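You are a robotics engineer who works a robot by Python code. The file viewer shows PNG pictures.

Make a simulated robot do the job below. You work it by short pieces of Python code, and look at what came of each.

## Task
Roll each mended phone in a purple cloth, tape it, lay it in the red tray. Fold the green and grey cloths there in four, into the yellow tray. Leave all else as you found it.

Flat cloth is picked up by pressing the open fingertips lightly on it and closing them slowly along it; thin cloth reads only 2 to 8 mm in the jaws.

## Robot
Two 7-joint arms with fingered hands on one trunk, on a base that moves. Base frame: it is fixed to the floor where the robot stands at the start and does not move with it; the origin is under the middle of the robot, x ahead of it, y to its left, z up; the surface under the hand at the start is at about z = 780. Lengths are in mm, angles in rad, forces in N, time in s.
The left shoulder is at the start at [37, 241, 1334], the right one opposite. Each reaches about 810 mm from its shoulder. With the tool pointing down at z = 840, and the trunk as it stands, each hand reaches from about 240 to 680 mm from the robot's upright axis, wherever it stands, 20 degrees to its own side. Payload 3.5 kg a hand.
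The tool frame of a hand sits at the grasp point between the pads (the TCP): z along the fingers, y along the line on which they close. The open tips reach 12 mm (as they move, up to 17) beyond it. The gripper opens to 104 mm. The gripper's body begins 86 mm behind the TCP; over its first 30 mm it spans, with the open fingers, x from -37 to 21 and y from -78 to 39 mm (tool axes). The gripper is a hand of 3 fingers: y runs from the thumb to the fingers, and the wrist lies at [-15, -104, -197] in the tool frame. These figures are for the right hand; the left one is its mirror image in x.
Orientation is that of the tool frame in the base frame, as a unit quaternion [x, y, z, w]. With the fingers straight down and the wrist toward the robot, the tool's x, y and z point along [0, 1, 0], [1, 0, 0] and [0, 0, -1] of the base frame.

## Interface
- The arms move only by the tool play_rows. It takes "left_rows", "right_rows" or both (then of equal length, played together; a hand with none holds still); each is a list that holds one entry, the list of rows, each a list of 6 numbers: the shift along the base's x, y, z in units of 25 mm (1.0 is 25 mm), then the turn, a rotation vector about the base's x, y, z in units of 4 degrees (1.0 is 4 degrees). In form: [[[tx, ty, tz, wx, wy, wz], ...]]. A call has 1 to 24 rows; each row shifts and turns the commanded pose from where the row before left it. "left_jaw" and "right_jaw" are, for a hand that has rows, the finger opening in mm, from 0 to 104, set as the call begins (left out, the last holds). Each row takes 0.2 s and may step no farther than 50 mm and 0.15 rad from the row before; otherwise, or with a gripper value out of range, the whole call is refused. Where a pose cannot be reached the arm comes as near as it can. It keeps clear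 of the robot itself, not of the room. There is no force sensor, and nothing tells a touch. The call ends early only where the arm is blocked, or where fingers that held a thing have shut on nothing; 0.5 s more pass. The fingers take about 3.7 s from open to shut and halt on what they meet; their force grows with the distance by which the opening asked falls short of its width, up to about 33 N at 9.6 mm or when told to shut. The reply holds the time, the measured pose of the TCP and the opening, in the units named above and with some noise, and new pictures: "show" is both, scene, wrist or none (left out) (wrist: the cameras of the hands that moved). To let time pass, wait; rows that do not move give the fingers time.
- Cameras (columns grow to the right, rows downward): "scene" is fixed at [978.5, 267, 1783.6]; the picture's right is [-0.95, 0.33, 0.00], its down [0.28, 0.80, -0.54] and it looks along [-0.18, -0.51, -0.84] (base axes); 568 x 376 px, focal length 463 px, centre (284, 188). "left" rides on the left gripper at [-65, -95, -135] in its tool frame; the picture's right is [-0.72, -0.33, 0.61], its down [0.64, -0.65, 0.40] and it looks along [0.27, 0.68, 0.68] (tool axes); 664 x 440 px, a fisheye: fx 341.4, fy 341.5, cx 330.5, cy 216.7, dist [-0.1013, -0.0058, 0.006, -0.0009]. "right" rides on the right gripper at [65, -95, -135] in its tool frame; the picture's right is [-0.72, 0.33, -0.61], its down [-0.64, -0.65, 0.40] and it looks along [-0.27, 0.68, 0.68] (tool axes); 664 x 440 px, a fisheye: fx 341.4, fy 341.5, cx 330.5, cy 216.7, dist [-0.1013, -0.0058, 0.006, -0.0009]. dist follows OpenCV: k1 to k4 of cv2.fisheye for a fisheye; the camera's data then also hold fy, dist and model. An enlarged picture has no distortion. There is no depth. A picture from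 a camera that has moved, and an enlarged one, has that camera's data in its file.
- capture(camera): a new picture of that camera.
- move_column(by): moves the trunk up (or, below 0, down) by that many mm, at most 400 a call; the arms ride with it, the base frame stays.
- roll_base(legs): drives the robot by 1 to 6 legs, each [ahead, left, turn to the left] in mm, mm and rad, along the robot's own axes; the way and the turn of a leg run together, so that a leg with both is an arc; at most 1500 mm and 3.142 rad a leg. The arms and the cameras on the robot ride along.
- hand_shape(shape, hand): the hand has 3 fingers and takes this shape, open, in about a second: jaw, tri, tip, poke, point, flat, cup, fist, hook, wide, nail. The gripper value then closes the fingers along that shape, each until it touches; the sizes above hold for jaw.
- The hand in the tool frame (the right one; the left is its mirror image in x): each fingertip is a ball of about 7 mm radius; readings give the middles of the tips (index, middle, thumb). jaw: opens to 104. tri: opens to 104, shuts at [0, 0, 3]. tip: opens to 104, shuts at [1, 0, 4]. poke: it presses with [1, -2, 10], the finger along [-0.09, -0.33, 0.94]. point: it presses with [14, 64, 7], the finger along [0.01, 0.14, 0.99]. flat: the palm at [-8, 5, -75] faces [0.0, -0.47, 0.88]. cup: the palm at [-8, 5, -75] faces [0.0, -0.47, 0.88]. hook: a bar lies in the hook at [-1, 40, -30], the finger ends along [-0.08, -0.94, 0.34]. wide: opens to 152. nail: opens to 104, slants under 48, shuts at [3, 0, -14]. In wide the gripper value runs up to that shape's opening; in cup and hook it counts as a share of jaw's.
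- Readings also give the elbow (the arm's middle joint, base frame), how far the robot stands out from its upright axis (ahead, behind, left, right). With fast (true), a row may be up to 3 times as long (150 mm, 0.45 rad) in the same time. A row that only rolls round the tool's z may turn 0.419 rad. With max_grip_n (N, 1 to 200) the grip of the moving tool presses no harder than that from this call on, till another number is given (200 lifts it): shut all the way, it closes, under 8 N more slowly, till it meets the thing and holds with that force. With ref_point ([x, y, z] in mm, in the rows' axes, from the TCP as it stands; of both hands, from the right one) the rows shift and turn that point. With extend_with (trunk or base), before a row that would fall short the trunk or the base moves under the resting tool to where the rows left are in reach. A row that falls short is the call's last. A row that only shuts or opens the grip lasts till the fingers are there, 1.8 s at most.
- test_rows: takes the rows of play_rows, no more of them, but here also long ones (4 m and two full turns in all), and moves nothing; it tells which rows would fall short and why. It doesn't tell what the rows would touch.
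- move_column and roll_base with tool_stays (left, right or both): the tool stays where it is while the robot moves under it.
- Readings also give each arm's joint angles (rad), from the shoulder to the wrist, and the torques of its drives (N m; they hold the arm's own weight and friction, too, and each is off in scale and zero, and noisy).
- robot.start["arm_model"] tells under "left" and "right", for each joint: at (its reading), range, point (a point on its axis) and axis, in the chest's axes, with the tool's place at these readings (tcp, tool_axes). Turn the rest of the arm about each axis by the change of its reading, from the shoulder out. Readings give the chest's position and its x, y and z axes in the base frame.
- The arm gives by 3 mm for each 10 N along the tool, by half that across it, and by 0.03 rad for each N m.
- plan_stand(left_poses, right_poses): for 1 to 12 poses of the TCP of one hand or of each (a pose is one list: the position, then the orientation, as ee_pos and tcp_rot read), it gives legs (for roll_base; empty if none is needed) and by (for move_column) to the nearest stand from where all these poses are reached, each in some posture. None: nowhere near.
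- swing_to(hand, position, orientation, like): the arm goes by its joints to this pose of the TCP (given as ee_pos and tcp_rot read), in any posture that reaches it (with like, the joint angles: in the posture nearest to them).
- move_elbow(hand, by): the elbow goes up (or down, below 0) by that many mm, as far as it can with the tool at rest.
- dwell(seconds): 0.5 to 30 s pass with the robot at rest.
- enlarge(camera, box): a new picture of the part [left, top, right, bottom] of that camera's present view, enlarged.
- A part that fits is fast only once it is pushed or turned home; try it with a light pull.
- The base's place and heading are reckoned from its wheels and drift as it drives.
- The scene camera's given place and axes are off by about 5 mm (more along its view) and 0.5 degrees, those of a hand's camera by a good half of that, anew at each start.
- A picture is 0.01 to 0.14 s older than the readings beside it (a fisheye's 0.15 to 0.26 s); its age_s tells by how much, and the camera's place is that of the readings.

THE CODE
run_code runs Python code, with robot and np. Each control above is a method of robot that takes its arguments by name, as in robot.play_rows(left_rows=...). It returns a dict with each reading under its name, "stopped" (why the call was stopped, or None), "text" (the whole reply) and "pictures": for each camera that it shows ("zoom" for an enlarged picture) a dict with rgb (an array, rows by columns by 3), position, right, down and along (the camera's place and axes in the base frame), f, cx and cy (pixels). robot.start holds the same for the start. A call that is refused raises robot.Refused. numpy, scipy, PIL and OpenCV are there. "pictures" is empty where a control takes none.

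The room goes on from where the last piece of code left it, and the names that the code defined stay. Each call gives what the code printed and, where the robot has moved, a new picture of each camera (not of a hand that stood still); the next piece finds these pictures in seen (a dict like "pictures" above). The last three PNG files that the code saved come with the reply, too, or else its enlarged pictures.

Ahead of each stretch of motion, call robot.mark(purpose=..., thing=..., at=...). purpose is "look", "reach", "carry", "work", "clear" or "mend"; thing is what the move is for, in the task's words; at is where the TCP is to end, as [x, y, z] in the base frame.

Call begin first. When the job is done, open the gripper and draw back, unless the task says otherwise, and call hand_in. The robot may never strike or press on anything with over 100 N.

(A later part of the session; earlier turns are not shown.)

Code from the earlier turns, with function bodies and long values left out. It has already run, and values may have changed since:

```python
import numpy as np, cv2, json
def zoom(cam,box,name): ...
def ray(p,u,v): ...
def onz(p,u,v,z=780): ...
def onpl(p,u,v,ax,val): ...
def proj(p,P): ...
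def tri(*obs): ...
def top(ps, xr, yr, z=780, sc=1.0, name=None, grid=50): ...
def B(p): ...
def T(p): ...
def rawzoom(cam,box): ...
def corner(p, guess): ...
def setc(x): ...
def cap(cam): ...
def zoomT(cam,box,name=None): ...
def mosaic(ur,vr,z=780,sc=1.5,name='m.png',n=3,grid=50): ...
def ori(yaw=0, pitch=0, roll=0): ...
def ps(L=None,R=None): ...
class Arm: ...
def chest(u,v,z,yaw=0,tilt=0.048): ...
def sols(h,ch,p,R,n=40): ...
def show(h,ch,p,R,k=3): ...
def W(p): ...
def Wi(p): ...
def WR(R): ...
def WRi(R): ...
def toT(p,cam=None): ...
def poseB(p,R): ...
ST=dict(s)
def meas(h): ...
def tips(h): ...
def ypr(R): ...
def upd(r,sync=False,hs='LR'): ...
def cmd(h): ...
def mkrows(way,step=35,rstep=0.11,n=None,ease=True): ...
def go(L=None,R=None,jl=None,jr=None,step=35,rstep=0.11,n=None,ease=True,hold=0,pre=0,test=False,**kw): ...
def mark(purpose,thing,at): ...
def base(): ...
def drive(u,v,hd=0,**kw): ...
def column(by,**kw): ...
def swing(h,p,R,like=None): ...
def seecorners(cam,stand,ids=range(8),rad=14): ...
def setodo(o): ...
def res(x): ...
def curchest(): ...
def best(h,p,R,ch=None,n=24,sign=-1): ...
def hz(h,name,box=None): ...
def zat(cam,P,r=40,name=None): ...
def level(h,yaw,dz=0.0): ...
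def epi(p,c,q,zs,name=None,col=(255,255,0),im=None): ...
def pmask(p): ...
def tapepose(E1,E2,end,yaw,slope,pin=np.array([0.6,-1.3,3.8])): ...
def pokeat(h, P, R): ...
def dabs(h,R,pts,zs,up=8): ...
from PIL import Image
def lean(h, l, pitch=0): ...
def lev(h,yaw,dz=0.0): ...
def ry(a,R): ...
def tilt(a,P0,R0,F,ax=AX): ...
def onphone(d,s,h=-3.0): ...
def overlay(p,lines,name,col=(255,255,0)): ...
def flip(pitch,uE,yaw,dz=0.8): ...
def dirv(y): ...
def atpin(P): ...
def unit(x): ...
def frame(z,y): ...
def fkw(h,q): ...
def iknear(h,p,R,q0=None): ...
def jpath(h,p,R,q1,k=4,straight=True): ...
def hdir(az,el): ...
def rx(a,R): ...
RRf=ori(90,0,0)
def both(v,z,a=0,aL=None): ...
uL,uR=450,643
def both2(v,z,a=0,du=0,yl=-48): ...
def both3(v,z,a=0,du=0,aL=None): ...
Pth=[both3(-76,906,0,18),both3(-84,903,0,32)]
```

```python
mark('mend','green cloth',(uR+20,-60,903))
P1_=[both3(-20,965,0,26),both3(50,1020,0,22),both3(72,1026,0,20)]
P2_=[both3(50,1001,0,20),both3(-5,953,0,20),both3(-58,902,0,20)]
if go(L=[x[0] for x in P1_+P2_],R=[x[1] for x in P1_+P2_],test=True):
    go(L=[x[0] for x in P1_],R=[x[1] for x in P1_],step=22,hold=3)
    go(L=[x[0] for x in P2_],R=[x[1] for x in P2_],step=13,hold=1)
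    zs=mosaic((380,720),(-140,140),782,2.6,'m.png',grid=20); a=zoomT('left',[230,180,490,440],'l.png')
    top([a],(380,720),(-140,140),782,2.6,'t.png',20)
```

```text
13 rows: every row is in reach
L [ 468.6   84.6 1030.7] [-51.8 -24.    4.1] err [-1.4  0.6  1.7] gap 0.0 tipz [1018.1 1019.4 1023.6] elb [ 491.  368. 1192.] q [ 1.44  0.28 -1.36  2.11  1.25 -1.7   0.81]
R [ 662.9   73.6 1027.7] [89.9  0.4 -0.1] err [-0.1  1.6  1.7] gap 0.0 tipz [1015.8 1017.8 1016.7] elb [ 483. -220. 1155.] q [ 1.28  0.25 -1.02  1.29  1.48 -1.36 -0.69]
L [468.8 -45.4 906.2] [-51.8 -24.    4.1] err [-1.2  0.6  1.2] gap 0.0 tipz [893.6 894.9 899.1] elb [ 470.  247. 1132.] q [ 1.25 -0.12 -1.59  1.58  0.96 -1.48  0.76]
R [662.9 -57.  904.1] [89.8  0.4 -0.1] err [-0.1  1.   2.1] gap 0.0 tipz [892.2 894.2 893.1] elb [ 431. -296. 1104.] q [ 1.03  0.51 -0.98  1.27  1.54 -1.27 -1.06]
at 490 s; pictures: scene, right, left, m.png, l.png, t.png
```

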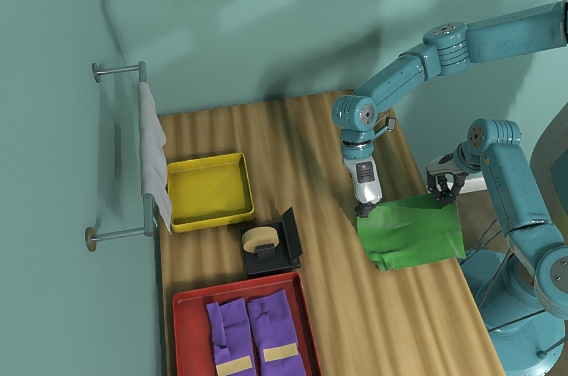

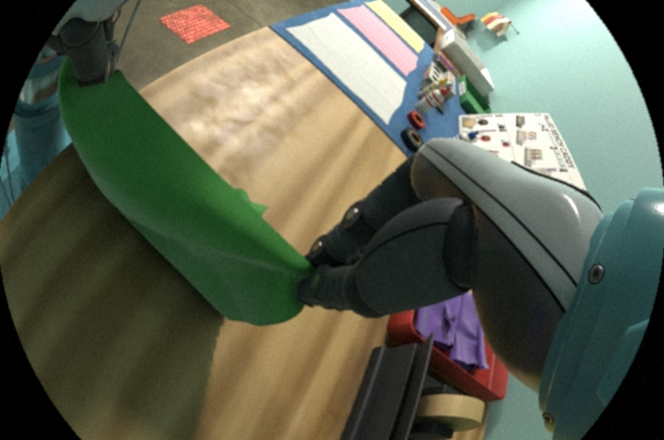

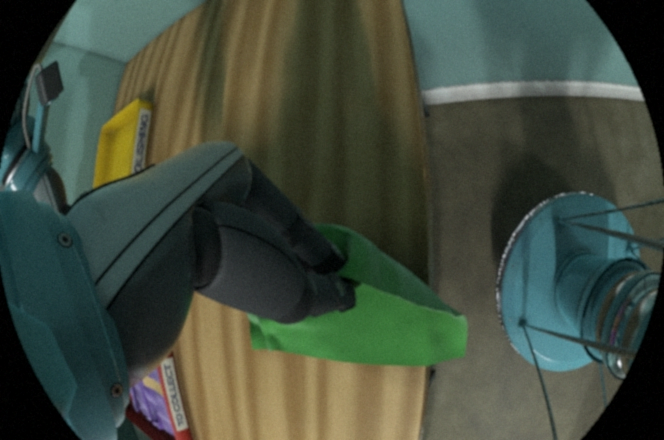

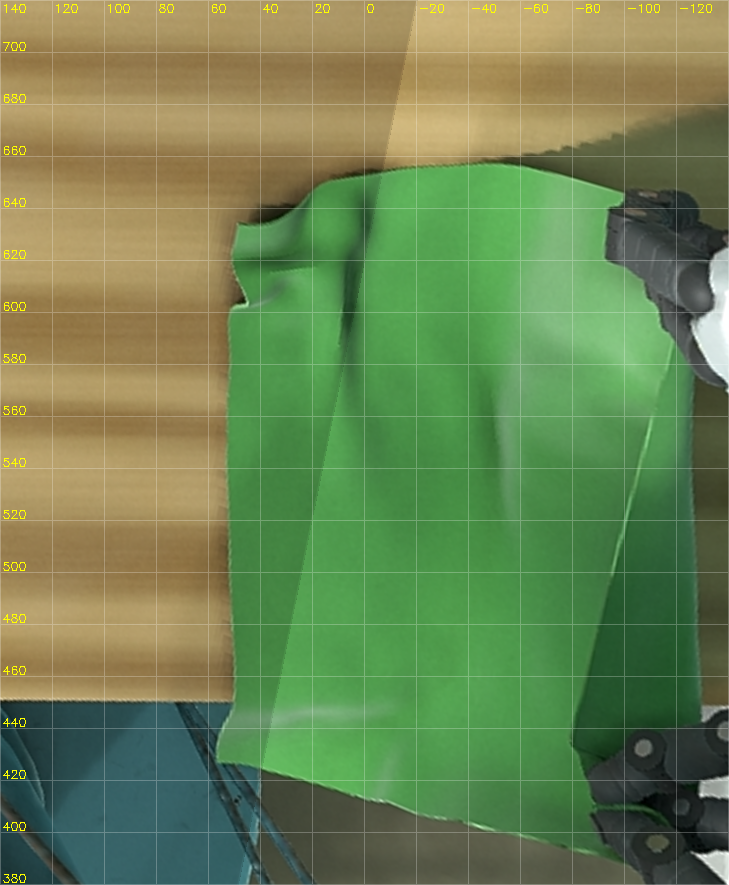

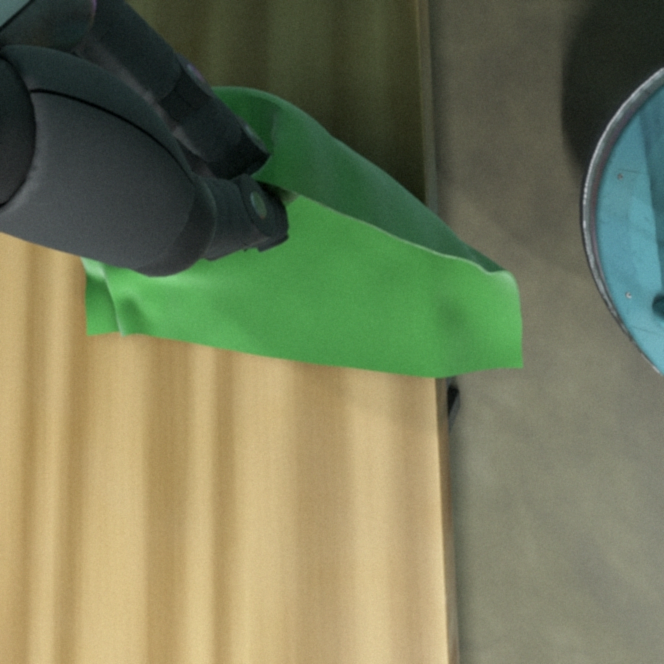

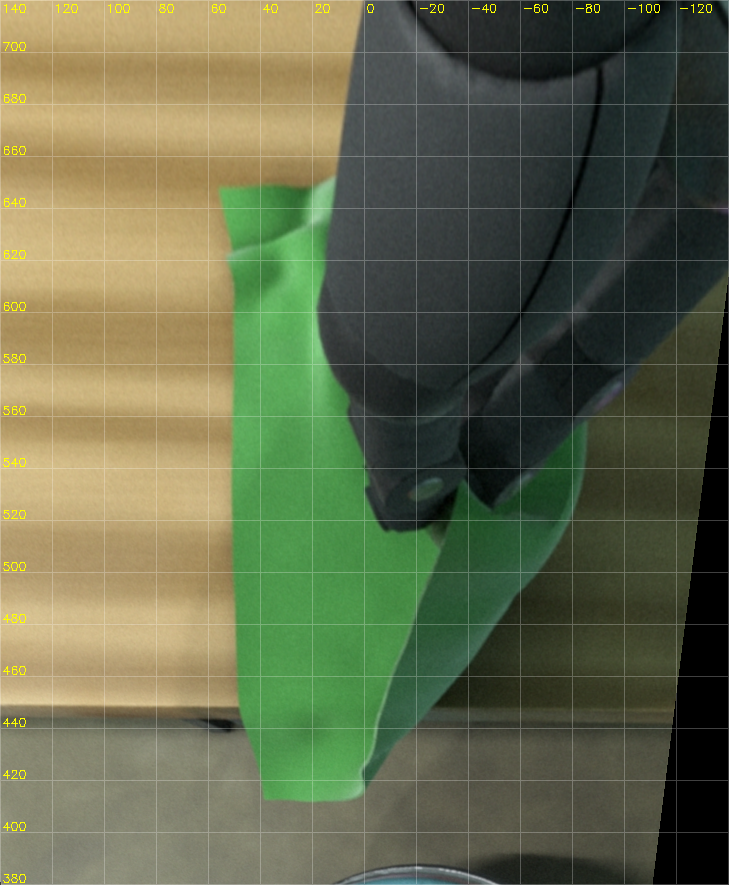

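```python
mark('work','green cloth',(644,42,808))
RLb=ori(-52,-24,4)
LW=[((462,-15,885),rx(-6,RLb)),((450,22,850),rx(-18,RLb)),((442,40,812),rx(-30,RLb))]
RW=[((656,-25,884),rx(-8,RRf)),((648,15,850),rx(-22,RRf)),((644,40,810),rx(-35,RRf))]
if go(L=LW,R=RW,test=True):
    go(L=LW,R=RW,step=13,hold=1)
    zs=mosaic((380,720),(-140,140),785,2.6,'m.png',grid=20); a=zoomT('left',[230,140,530,440],'l.png'); b=zoomT('right',[60,100,400,440],'r.png')
```

```text
8 rows: every row is in reach
L [441.1  41.  813.8] [-55.6   0.4 -13.3] err [-0.9  1.   1.8] gap 0.0 tipz [802.9 798.7 803. ] elb [ 400.  434. 1062.] q [ 0.92  0.51 -1.66  1.96  0.54 -0.77  0.76]
R [644.1  40.9 812. ] [ 90.3 -34.7   0.1] err [0.1 0.9 2. ] gap 0.0 tipz [798.9 804.  804.2] elb [ 465. -116. 1117.] q [ 1.18 -0.09 -1.47  0.74  1.17 -1.28 -0.73]
at 493 s; pictures: scene, right, left, m.png, l.png, r.png
```

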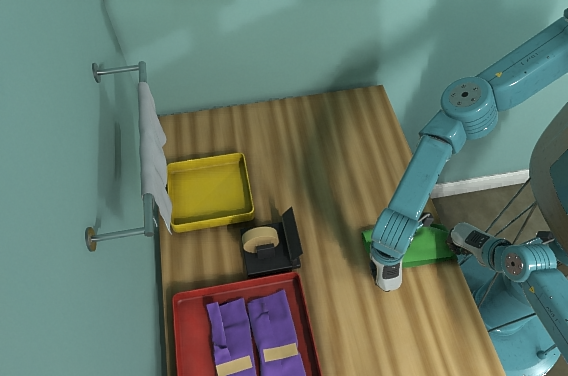

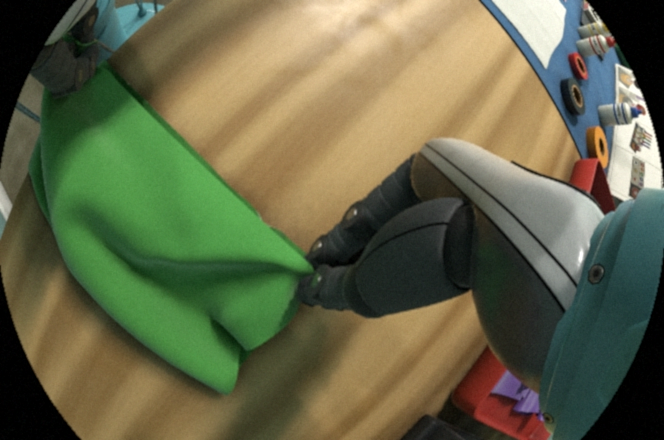

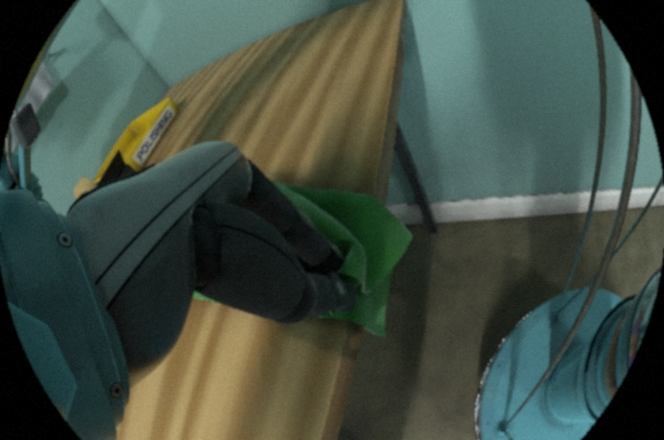

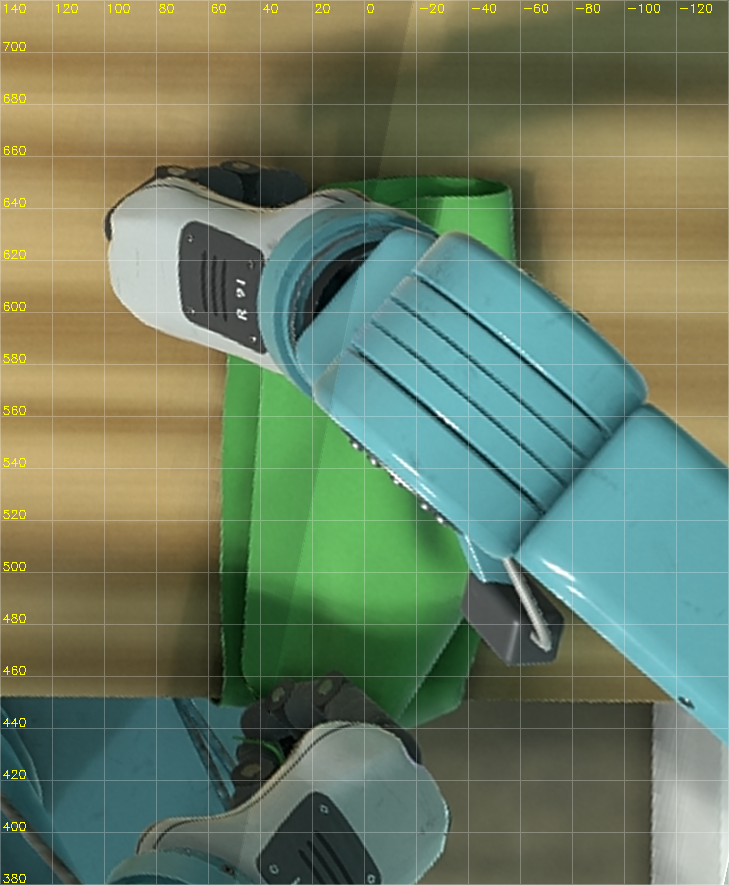

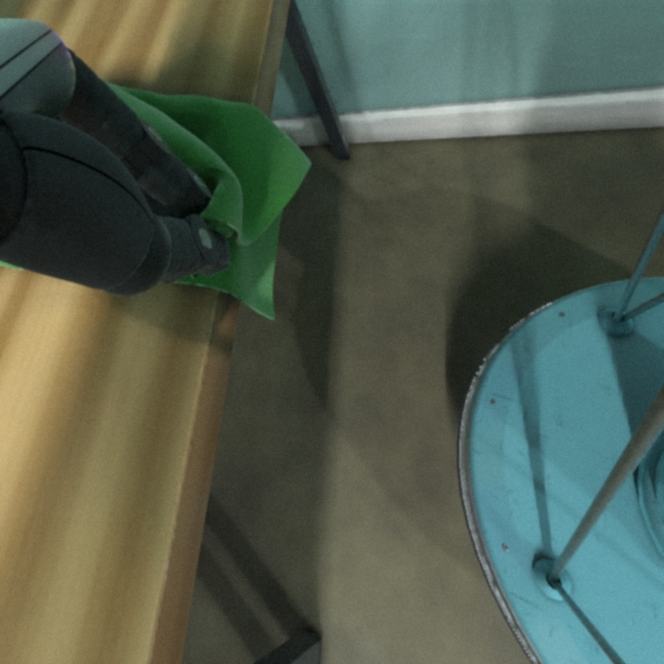

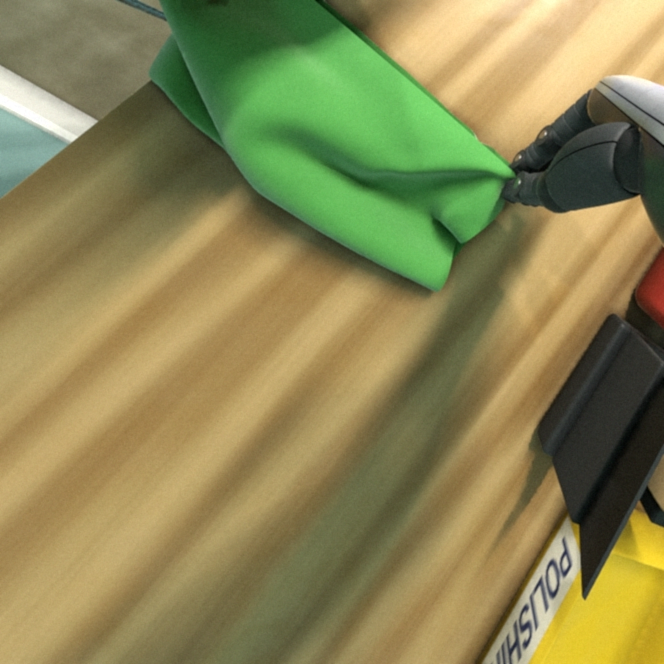

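```python
RLc=rx(-30,ori(-38,-24,4))
LW=[((432,42,803),RLc)]; RW=[((641,42,806),None)]
if go(L=LW,R=RW,test=True):
    go(L=LW,R=RW,n=4)
    mark('clear','green cloth',(430,120,830))
    LW=[((428,62,812),RLc),((432,125,835),ori(-60,10,-15))]
    if go(L=LW,test=True):
        go(L=LW,jl=30,step=16,pre=4)
    zs=mosaic((380,720),(-140,140),785,2.6,'m.png',grid=20); a=zoomT('left',[300,100,560,360],'l.png'); b=zoomT('right',[0,0,300,300],'r.png')
```

```text
4 rows: every row is in reach
L [431.8  42.6 805.9] [-43.9  -4.  -19.1] err [-0.2  0.6  2.9] gap 0.0 tipz [795.  789.7 795.2] elb [ 380.  436. 1043.] q [ 0.8   0.52 -1.58  1.96  0.48 -0.85  0.94]
R [640.3  43.2 807.7] [ 90.3 -34.7   0.1] err [-0.7  1.2  1.7] gap 0.0 tipz [794.6 799.7 799.9] elb [ 464. -116. 1114.] q [ 1.17 -0.09 -1.48  0.74  1.16 -1.28 -0.72]
6 rows: every row is in reach
L [430.4 126.4 836.8] [-59.8   9.9 -14.7] err [-1.6  1.4  1.8] gap 30.9 tipz [830.7 827.4 822.9] elb [ 360.  527. 1111.] q [ 0.97  0.89 -1.75  2.13  0.58 -0.4   0.59]
at 498 s; pictures: scene, right, left, m.png, l.png, r.png
```

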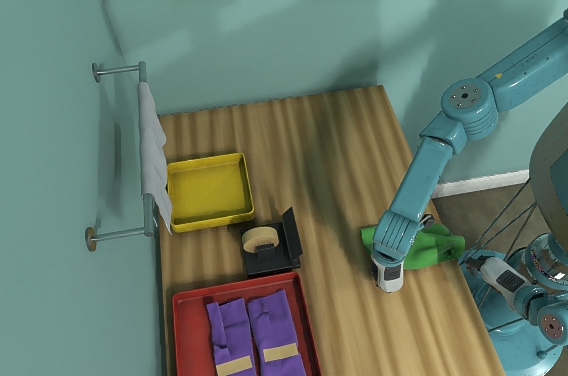

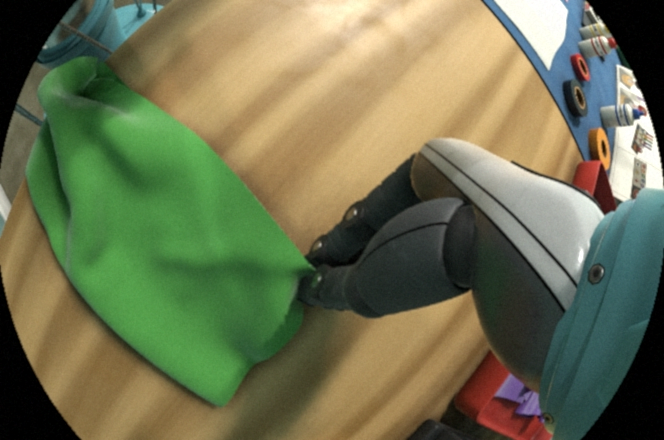

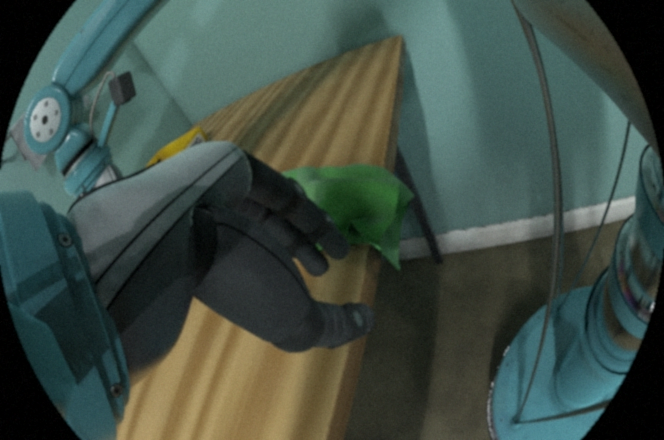

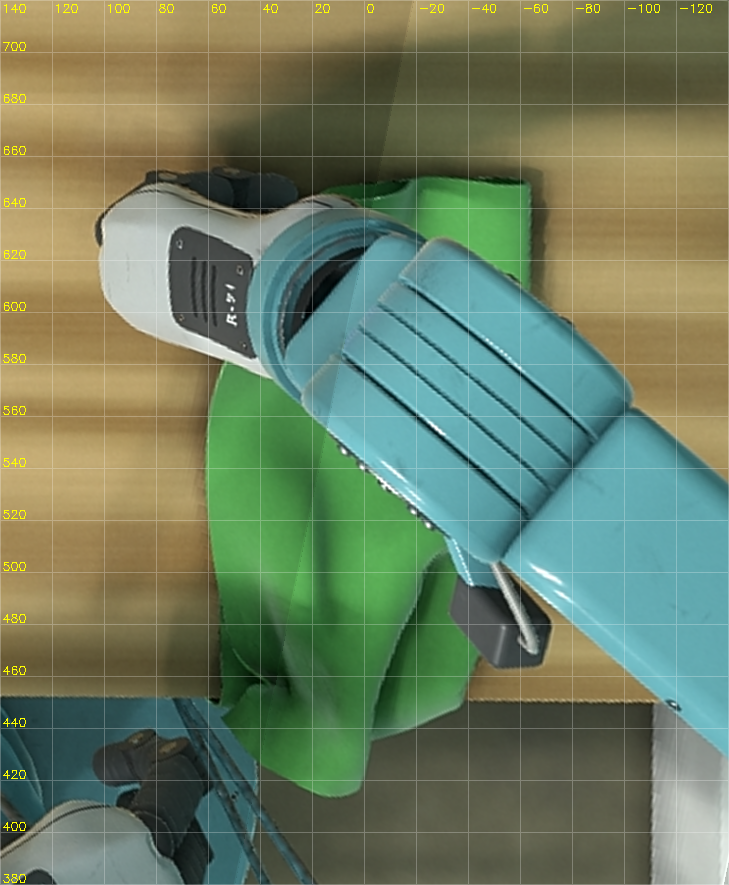

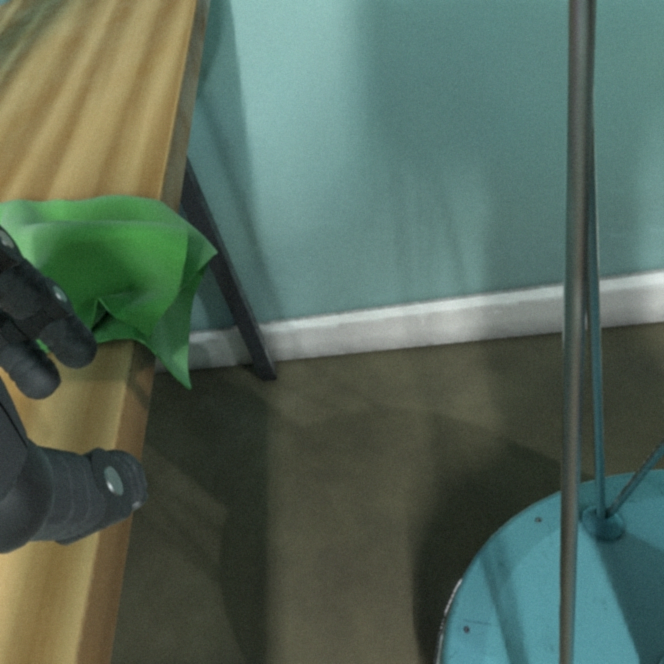

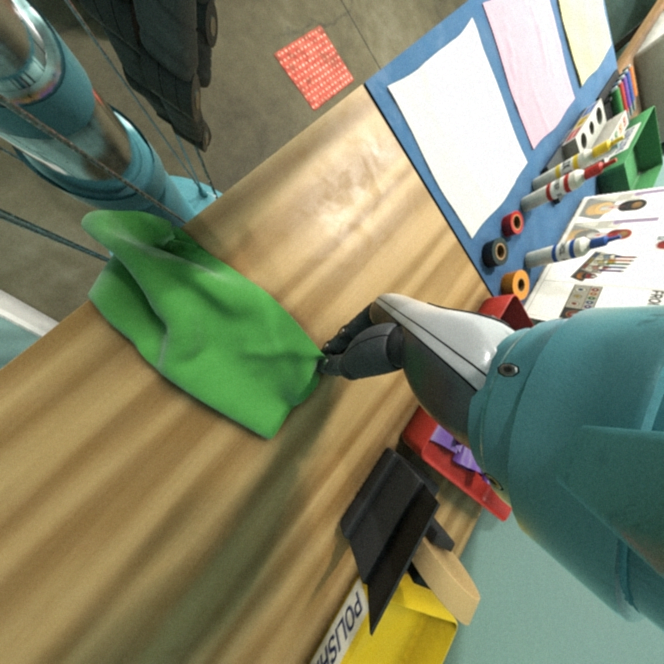

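```python
print(cmd('L'), cmd('R'))
s=cap('scene'); l=cap('left'); r_=cap('right')
```

```text
(array([432., 125., 835.]), array([[ 0.859 ,  0.4924, -0.1403],
       [ 0.444 , -0.8529, -0.2747],
       [-0.2549,  0.1736, -0.9513]])) (array([641.,  42., 806.]), array([[-1.    ,  0.    ,  0.    ],
       [ 0.    ,  0.8192, -0.5736],
       [-0.    , -0.5736, -0.8192]]))
at 498 s; pictures: none, as the robot has not moved
```

```python
s=cap('scene'); l=cap('left'); r_=cap('right')
Image.fromarray(np.vstack([l['rgb'],r_['rgb']])).save('a.png')
ps_=mosaic((380,720),(-130,170),783,2.5,'m.png',grid=50)
Image.fromarray(s['rgb']).resize((1136,752),Image.LANCZOS).save('s.png')
```

```text
at 498 s; pictures: a.png, m.png, s.png
```

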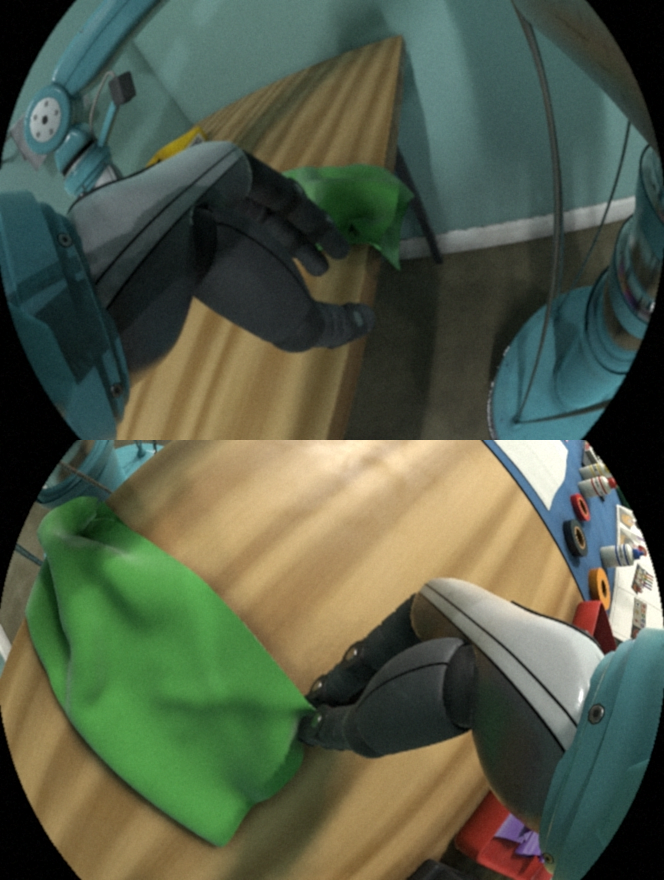

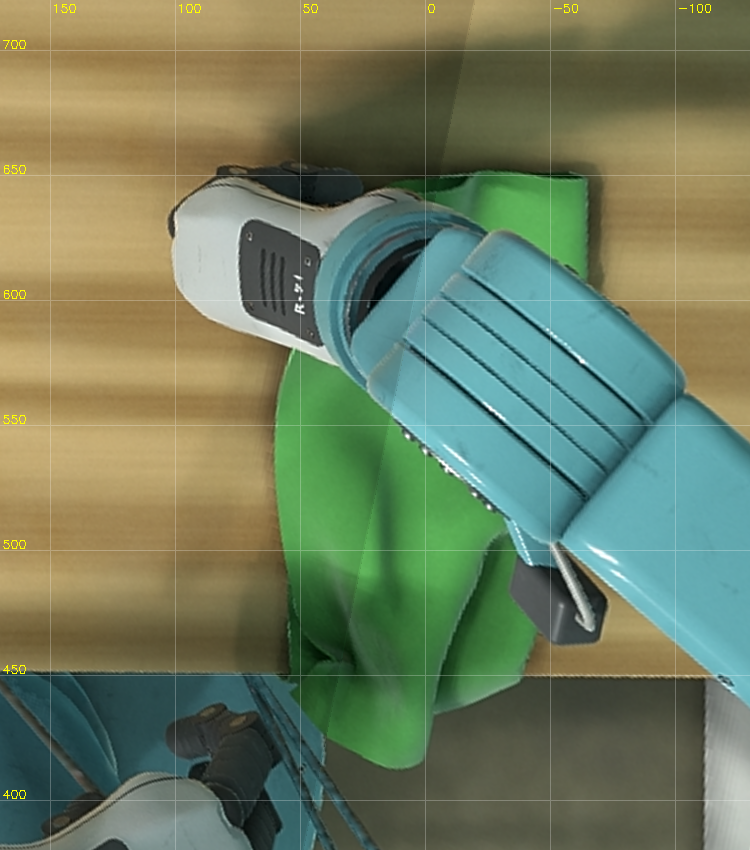

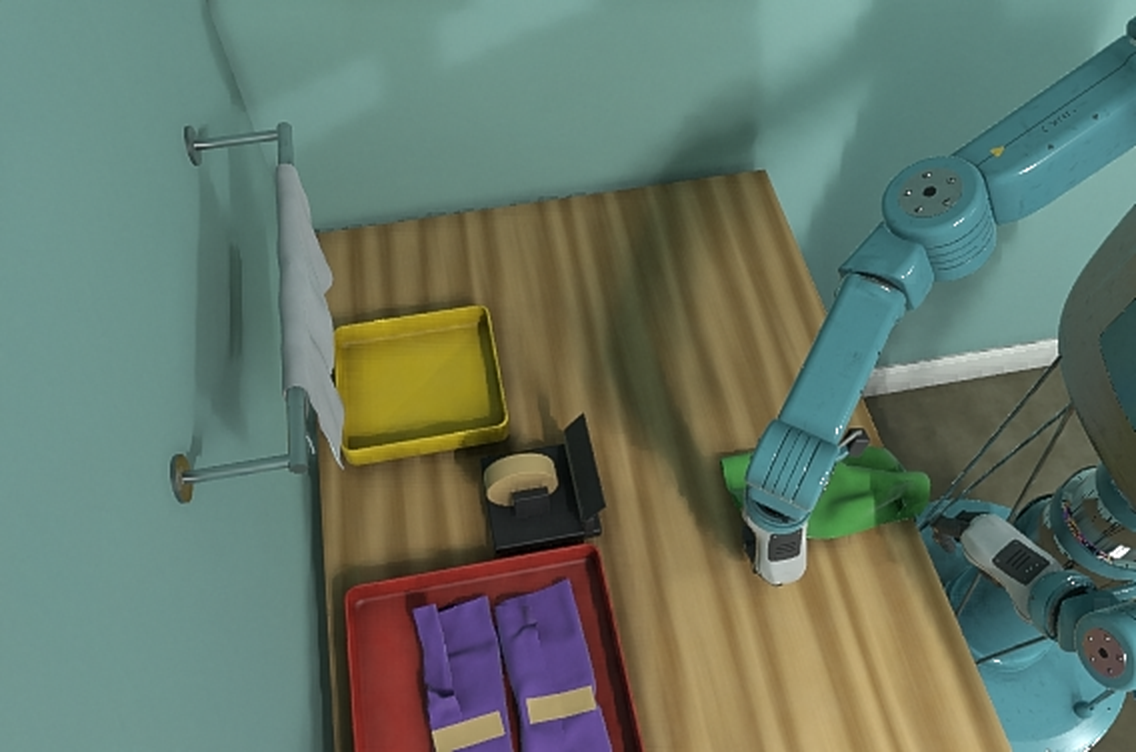

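```python
P0=[450,15,790]
zl=zat('left',P0,75,'a.png'); zr=zat('right',P0,75,'b.png'); zs=zat('scene',P0,60,'c.png')
print(zl['rgb'].shape,zr['rgb'].shape,zs['rgb'].shape, zl['position'],zr['position'],zs['position'])
```

```text
(664, 664, 3) (664, 664, 3) (376, 568, 3) [345.9598 215.9453 966.2908] [578.1411  42.0655 970.7166] [ 931.1065  407.279  1781.862 ]
at 498 s; pictures: a.png, b.png, c.png
```

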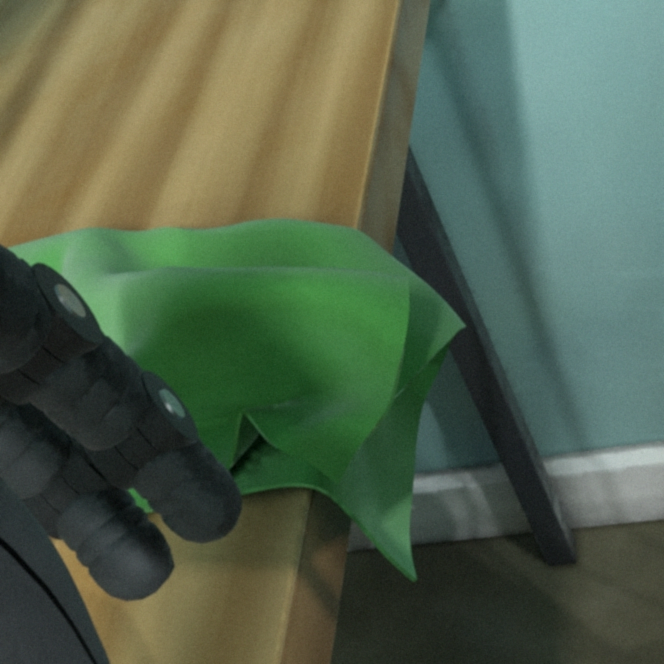

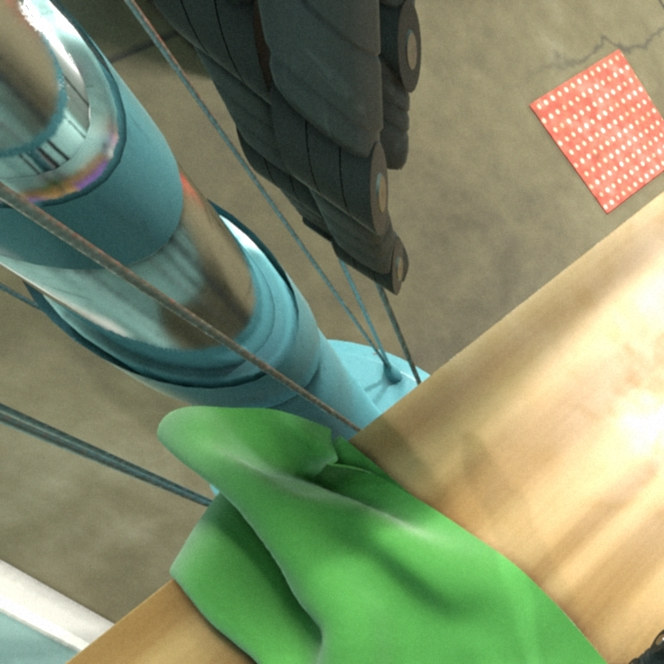

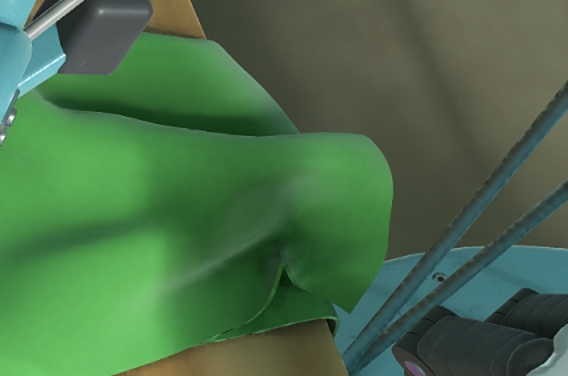

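```python
print('notch',tri((zl,247,412),(zs,284,262),(zr,333,463)))
print('top corner',tri((zl,338,487),(zs,350,312)))
print('loop',tri((zl,408,282),(zs,378,138)), tri((zl,408,282),(zr,162,425)))
im=epi(zl,(465,327),zs,range(740,800,10)); im=epi(zl,(416,580),zs,range(730,790,10),col=(255,0,0),im=im); im=epi(zl,(338,487),zs,range(760,820,10),col=(0,255,255),im=im)
Image.fromarray(im).resize((1136,752)).save('c.png')
zl2=zat('left',[430,20,790],42,'a.png')
import PIL.ImageOps as IO
IO.autocontrast(Image.fromarray(zl2['rgb'][:,:,1])).save('b.png')
```

```text
notch (array([461.3,  39.9, 794.1]), [0.4, 0.5, 0.9])
top corner (array([441.6,  53.5, 779.7]), [0.6, 0.6])
loop (array([421.4,  10.2, 799.1]), [1.0, 1.0]) (array([422.1,  10.6, 798.3]), [0.1, 0.1])
at 498 s; pictures: c.png, a.png, b.png
```

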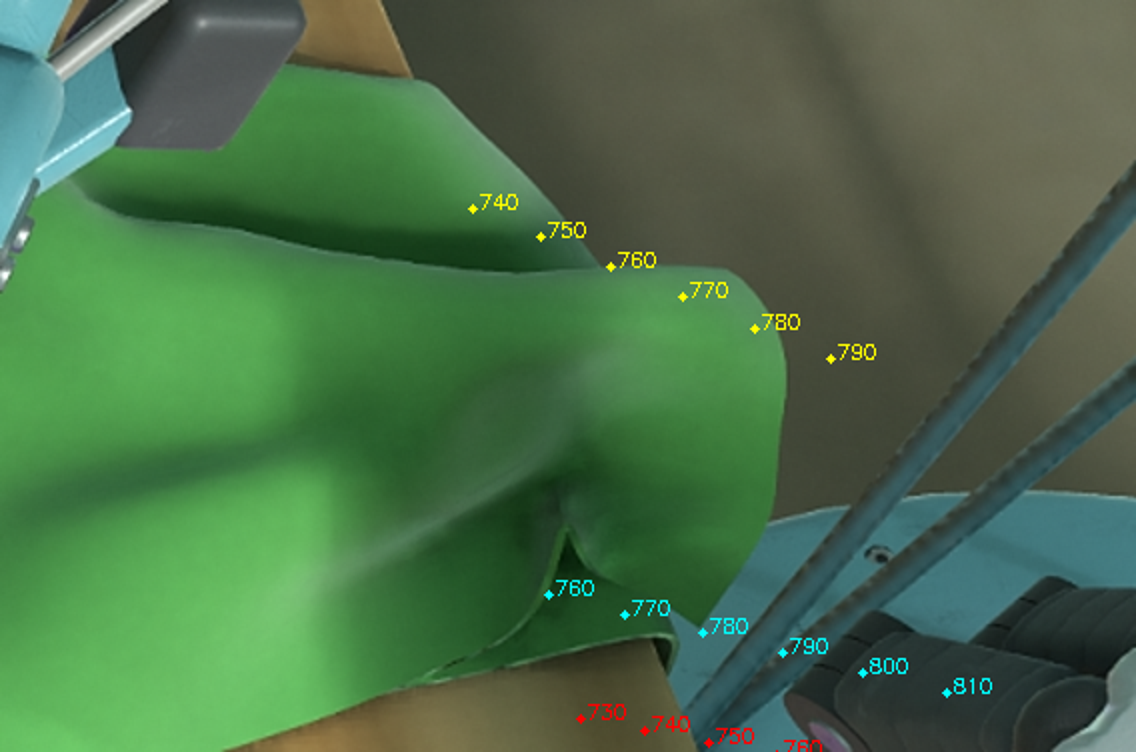

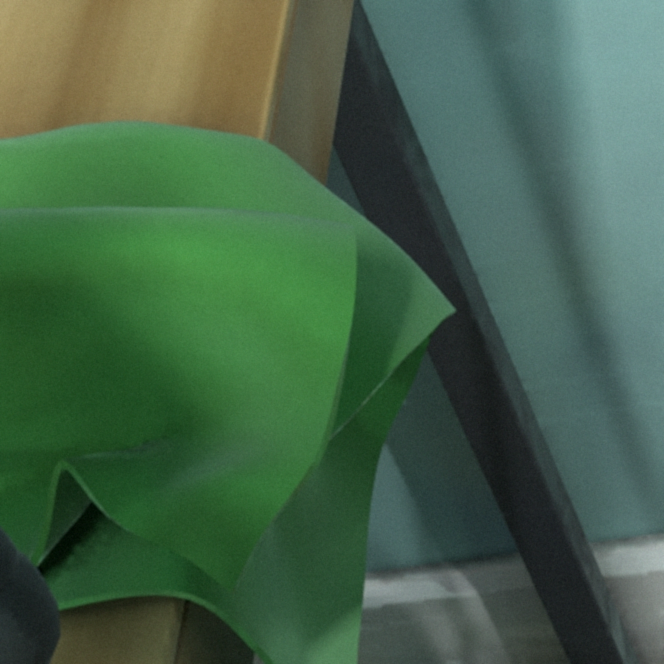

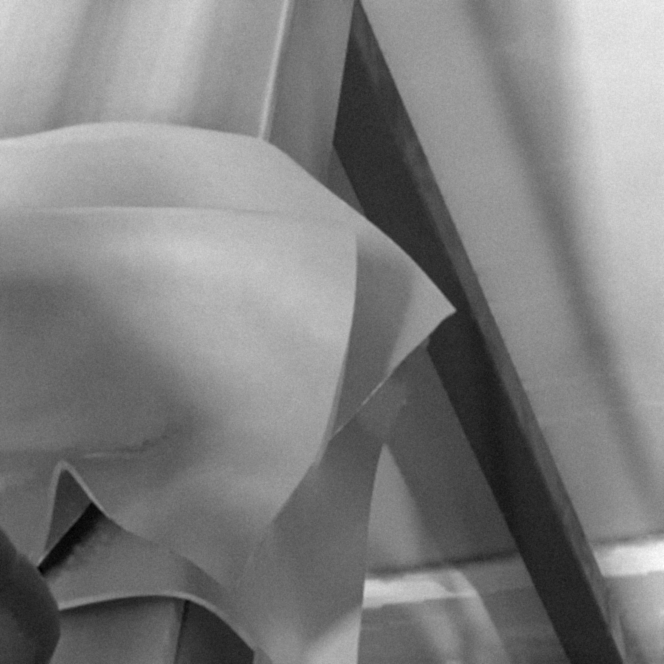

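```python
def crossT(p,c,q,poly,zr=(735,830)):
    poly=np.array(poly,float); pts=np.concatenate([np.linspace(poly[i],poly[i+1],40) for i in range(len(poly)-1)])
    best_=None
    for z in np.arange(*zr,0.25):
        P=onz(p,*c,z); d=np.linalg.norm(pts-proj(q,P),axis=1).min()
        if best_ is None or d<best_[0]: best_=(d,P)
    return best_[1].round(1),round(best_[0],1)
edgeS=[(350,312),(372,283),(386,255),(391,215),(393,180),(388,155),(378,138)]
for c in [(233,590),(270,530),(310,470),(333,420),(347,360),(355,290),(357,230)]:
    print(c,crossT(zl2,c,zs,edgeS))
for nm,c,Q in [('lower corner',(416,580),[451,56,781]),('fold end',(465,327),[449,-38,785])]:
    print(nm)
    for z in range(745,781,5):
        P=onz(zl,*c,z); print('  ',P.round(),round(np.linalg.norm(P-Q)))
print({k:v for k,v in ST.items() if k not in('text','pictures','arm_model')})
```

```text
(233, 590) (array([441.4,  53.3, 779.8]), np.float64(1.1))
(270, 530) (array([435.1,  48.2, 784.5]), np.float64(0.6))
(310, 470) (array([429. ,  42.3, 788. ]), np.float64(0.4))
(333, 420) (array([425.7,  36.1, 790. ]), np.float64(0.4))
(347, 360) (array([423.1,  29.5, 793.8]), np.float64(0.4))
(355, 290) (array([421.1,  21.6, 798.2]), np.float64(0.2))
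(357, 230) (array([420.9,  12.2, 800.2]), np.float64(0.1))
lower corner
   [435.  57. 745.] 39
   [433.  61. 750.] 36
   [431.  64. 755.] 34
   [429.  68. 760.] 33
   [427.  72. 765.] 33
   [425.  75. 770.] 34
   [423.  79. 775.] 37
   [421.  82. 780.] 40
fold end
   [427. -29. 745.] 47
   [425. -24. 750.] 45
   [423. -18. 755.] 44
   [421. -12. 760.] 45
   [420.  -7. 765.] 47
   [418.  -1. 770.] 50
   [416.   4. 775.] 54
   [414.  10. 780.] 59
{'stopped': None, 'clock': 498.1, 'left_ee_pos': [444.8, 63.3, 836.8], 'left_tcp_rot': [0.972, 0.179, -0.109, 0.109], 'left_finger_gap': 30.9, 'left_shape': 'jaw', 'left_fingertips': [[-6.7, 22.2, 4.8], [10.5, 21.8, 3.7], [-0.4, -23.3, 3.1]], 'left_joint angles': [0.969, 0.887, -1.752, 2.126, 0.583, -0.401, 0.586], 'left_joint torques': [6.97, 3.36, 5.55, 2.39, -0.16, 0.58, 0.0], 'left_elbow': [431.0, 470.0, 1111.0], 'right_ee_pos': [641.7, -48.9, 808.1], 'right_tcp_rot': [0.065, 0.952, -0.297, -0.021], 'right_finger_gap': 0.0, 'right_shape': 'jaw', 'right_fingertips': [[7.4, 3.7, 4.9], [-10.8, -2.5, 2.9], [0.3, -4.4, 4.0]], 'right_joint angles': [1.175, -0.086, -1.473, 0.742, 1.162, -1.279, -0.719], 'right_joint torques': [13.6, -3.62, 3.23, 1.41, -0.04, -0.03, 0.02], 'right_elbow': [444.0, -181.0, 1114.0], 'trunk travel left (down, up)': [-348.0, 406.0], 'robot x, y, heading': [156.4, 49.6, -0.137], 'stands out': [560.0, 240.0, 520.0, 300.0], 'chest position': [188.6, 43.0, 1253.3], 'chest axes': [[0.9859, -0.1392, -0.0926], [0.1398, 0.9902, 0.0], [0.0917, -0.0129, 0.9957]], "left joints allow a turn about the tool's z of": [0.524, -1.745], "right joints allow a turn about the tool's z of": [1.92, -0.175], 'stopped in row 3 (right hand)': 'the held thing left the tool; the commanded pose is now the measured one', 'left hand out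 of reach, approached as far as the arm can': 'row 4 (row 4: the arm is stretched; short by 4.0 mm and 0.0 rad)'}
at 498 s; pictures: none, as the robot has not moved
```

```python
for az in (-90,-70,-50,-30,-10):
    for pt in (45,60):
        R_=ori(az,pt); p=np.array([438,39,794.])
        print('---',az,pt); go(L=[(p-45*hdir(az,0)+[-10,0,0],R_),(p,R_)],test=True)
        best('L',p,R_)
```

```text
--- -90 45
10 rows: every row is in reach
L [438.  39. 794.] [-90.  45.  -0.] (np.float64(0.74), array([ 0.25,  0.44, -0.89,  1.46,  2.12, -0.81, -1.9 ]), array([261., 420., 976.]))
--- -90 60
12 rows: every row is in reach
L [438.  39. 794.] [-90.  60.  -0.] (np.float64(0.56), array([ 0.12,  0.16, -0.46,  1.15,  2.03, -1.29, -2.1 ]), array([232., 346., 952.]))
--- -70 45
9 rows: every row is in reach
L [438.  39. 794.] [-70.  45.  -0.] (np.float64(0.21), array([-0.27, -0.2 , -0.02,  1.65,  1.33, -1.19, -1.82]), array([120., 252., 965.]))
--- -70 60
12 rows: every row is in reach
L [438.  39. 794.] [-70.  60.   0.] (np.float64(0.61), array([-0.1 ,  0.21, -0.49,  1.37,  2.25, -0.93, -2.3 ]), array([166., 360., 954.]))
--- -50 45
10 rows: every row is in reach
L [438.  39. 794.] [-50.  45.   0.] (np.float64(0.52), array([-0.37,  0.12, -0.45,  1.73,  1.84, -0.41, -2.03]), array([ 87., 335., 971.]))
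--- -50 60
12 rows: every row is in reach
L [438.  39. 794.] [-50.  60.  -0.] (np.float64(0.31), array([-0.37, -0.09, -0.19,  1.46,  2.09, -0.9 , -2.44]), array([ 90., 277., 971.]))
--- -30 45
12 rows: left hand would fall short: row 10 (row 10: the arm would meet the robot's body; short by 13.0 mm and 0.035 rad; another posture of the arm reaches the last pose; with extend_with the robot looks for a place from which the rows are in reach)
L [438.  39. 794.] [-30.  45.  -0.] (np.float64(0.21), array([-0.58, -0.19, -0.32,  1.71,  2.16, -0.36, -2.61]), array([  37.,  244., 1004.]))
--- -30 60
14 rows: left hand would fall short: row 11, 12 (row 11: the arm would meet the robot's body; short by 9.0 mm and 0.105 rad; another posture of the arm reaches the last pose; with extend_with the robot looks for a place from which the rows are in reach)
L [438.  39. 794.] [-30.  60.  -0.] (np.float64(0.06), array([-0.51, -0.34, -0.08,  1.43,  2.24, -0.89, -2.79]), array([  62.,  207., 1002.]))
--- -10 45
14 rows: left hand would fall short: row 8, 9, 10, 11 (row 8: the arm would meet the robot's body; short by 4.0 mm and 0.052 rad; no clear posture reaches the last pose from here; it does with the base -71.0 mm ahead and 71.0 to the left; it does with the tool turned by [0.087, 0.244, 0.0] rad about the base axes; with extend_with the robot looks for a place from which the rows are in reach)
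L [438.  39. 794.] [-10.  45.   0.] (np.float64(0.58), array([-0.13,  0.18, -1.18,  1.57, -1.7 , -1.03,  1.77]), array([144., 339., 955.]))
--- -10 60
16 rows: left hand would fall short: row 9, 10, 11, 12, 13 (row 9: the arm would meet the robot's body; short by 4.0 mm and 0.07 rad; no clear posture reaches the last pose from here; it does with the base -100.0 mm ahead and 0.0 to the left; it does with the tool turned by [-0.122, 0.035, -0.227] rad about the base axes; with extend_with the robot looks for a place from which the rows are in reach)
L [438.  39. 794.] [-10.  60.   0.] (np.float64(0.54), array([-0.02,  0.14, -1.32,  1.28, -1.94, -1.28,  2.09]), array([173., 325., 950.]))
at 498 s; pictures: scene
```

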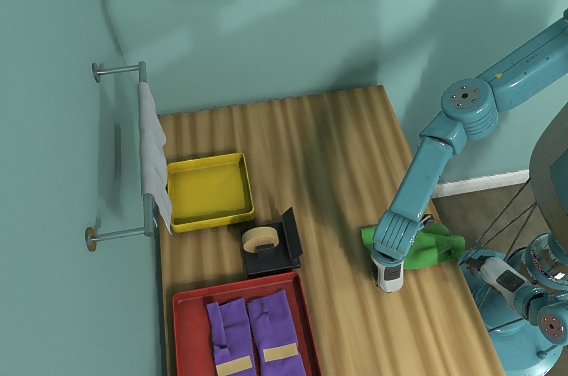

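```python
Rg=ori(-75,58); th=np.array([434,42,776.])
pg=th+21*Rg[:,1]-3*Rg[:,2]
pre=pg-28*hdir(-60,0)
print(pg,pre)
way=[([415,95,815],ori(-70,38,-5)),(pre,Rg)]
if go(L=way,test=True):
    mark('mend','green cloth',pg)
    go(L=way,jl=28,step=25,rstep=.1)
    print(tips('L').round(1))
    zl=zat('left',[432,45,783],50,'a.png'); zs=zat('scene',[432,45,783],55,'c.png'); zr=zat('right',[432,45,783],60,'b.png')
```

```text
[436.2217  33.7083 795.3988] [422.2217  57.957  795.3988]
10 rows: every row is in reach
L [420.1  59.3 797.5] [-74.8  58.2   0.1] err [-2.1  1.3  2.1] gap 28.8 tipz [806.2 805.7 770.6] elb [264. 459. 995.] q [ 0.31  0.6  -1.32  1.44  0.11  0.74  0.28]
[[418.1  43.4 813.2]
 [434.4  48.2 812.7]
 [417.   67.9 777.6]]
at 501 s; pictures: scene, left, a.png, c.png, b.png
```

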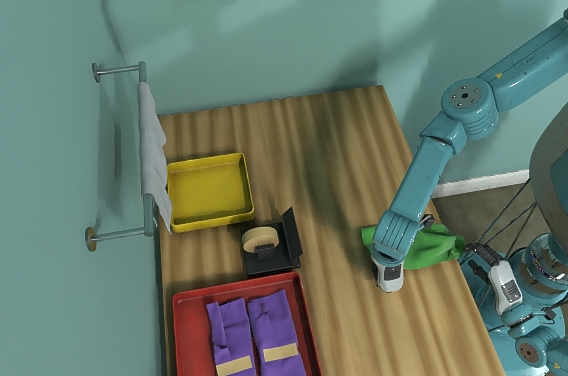

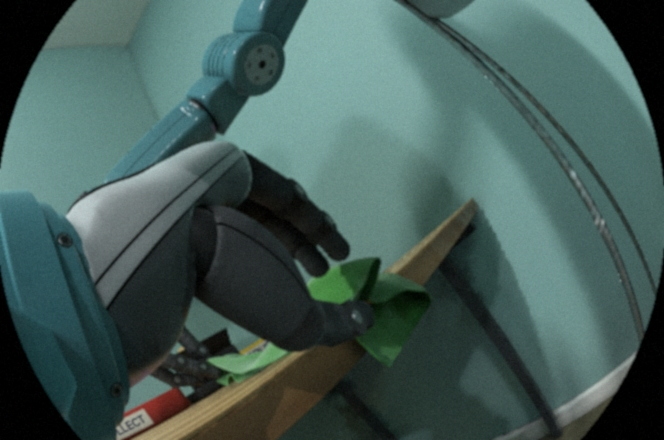

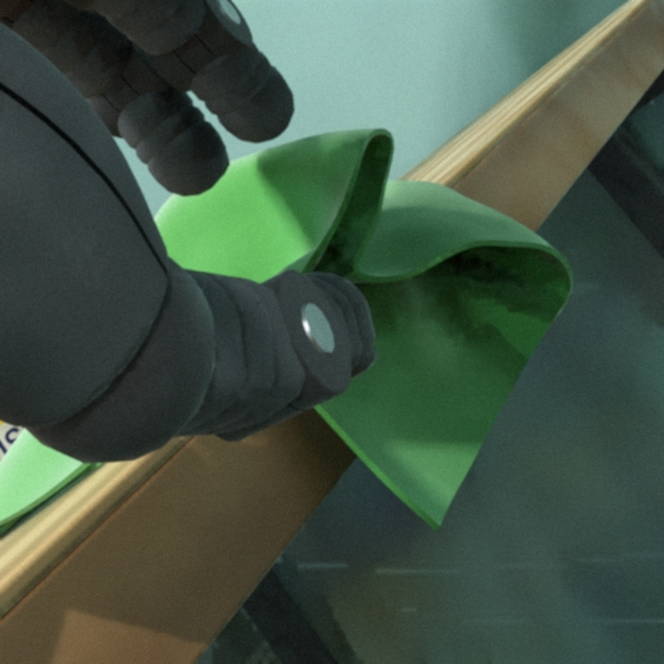

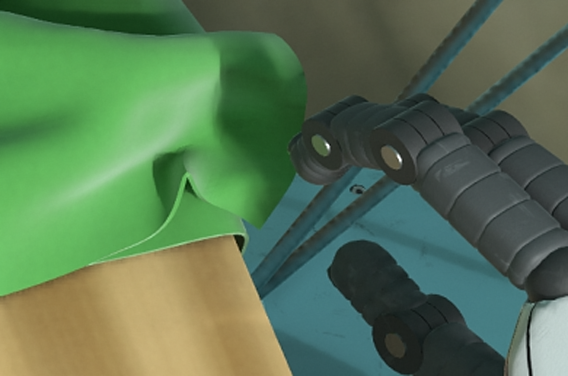

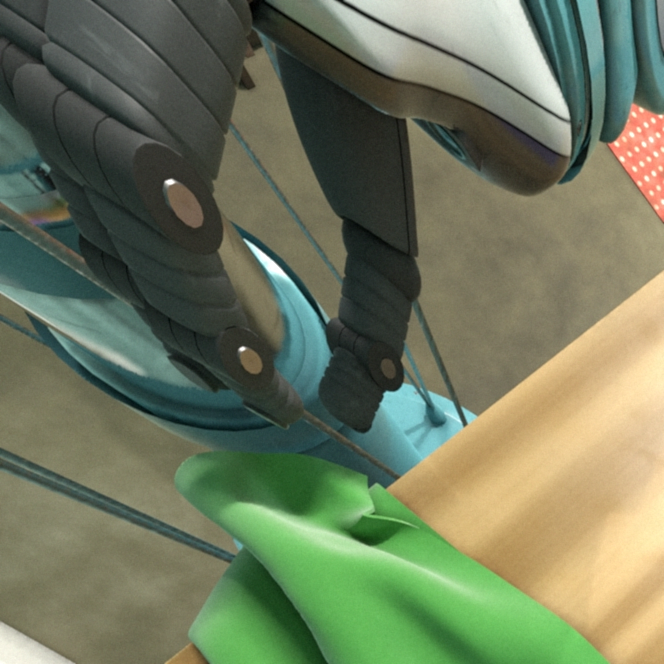

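```python
edge=[[441.4,53.3,779.8],[435.1,48.2,784.5],[429,42.3,788],[425.7,36.1,790],[423.1,29.5,793.8],[421.1,21.6,798.2],[420.9,12.2,800.2]]
def circ(p,c,r):
    d=unit(np.array(c)-p['position']); a=unit(np.cross(d,[0,0,1])); b=np.cross(d,a)
    return [np.array(c)+r*(np.cos(t)*a+np.sin(t)*b) for t in np.linspace(0,2*np.pi,17)]
overlay(zl,[edge,circ(zl,th,7),circ(zl,tips('L')[2],7),[[451,-100,781],[451,120,781]]],'a.png')
zl0=zat('left',[432,45,783],50)
print(zl['position'])
for nm,c in [('inner fold',(360,277)),('fold end',(571,285)),('lower corner',(440,527)),('loop',(385,130))]:
    o,d=ray(zl,*c); print(nm,[ (o+d*(u-o[0])/d[0]).round().tolist() for u in (420,425,430,435,440)])
```

```text
[314.2289 202.7498 788.1492]
inner fold [[420.0, 49.0, 779.0], [425.0, 42.0, 779.0], [430.0, 35.0, 779.0], [435.0, 28.0, 778.0], [440.0, 20.0, 778.0]]
fold end [[420.0, -10.0, 750.0], [425.0, -20.0, 748.0], [430.0, -30.0, 746.0], [435.0, -40.0, 744.0], [440.0, -50.0, 743.0]]
lower corner [[420.0, 71.0, 746.0], [425.0, 65.0, 744.0], [430.0, 59.0, 742.0], [435.0, 53.0, 741.0], [440.0, 47.0, 739.0]]
loop [[420.0, 11.0, 797.0], [425.0, 2.0, 798.0], [430.0, -7.0, 798.0], [435.0, -16.0, 798.0], [440.0, -25.0, 799.0]]
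at 501 s; pictures: a.png
```

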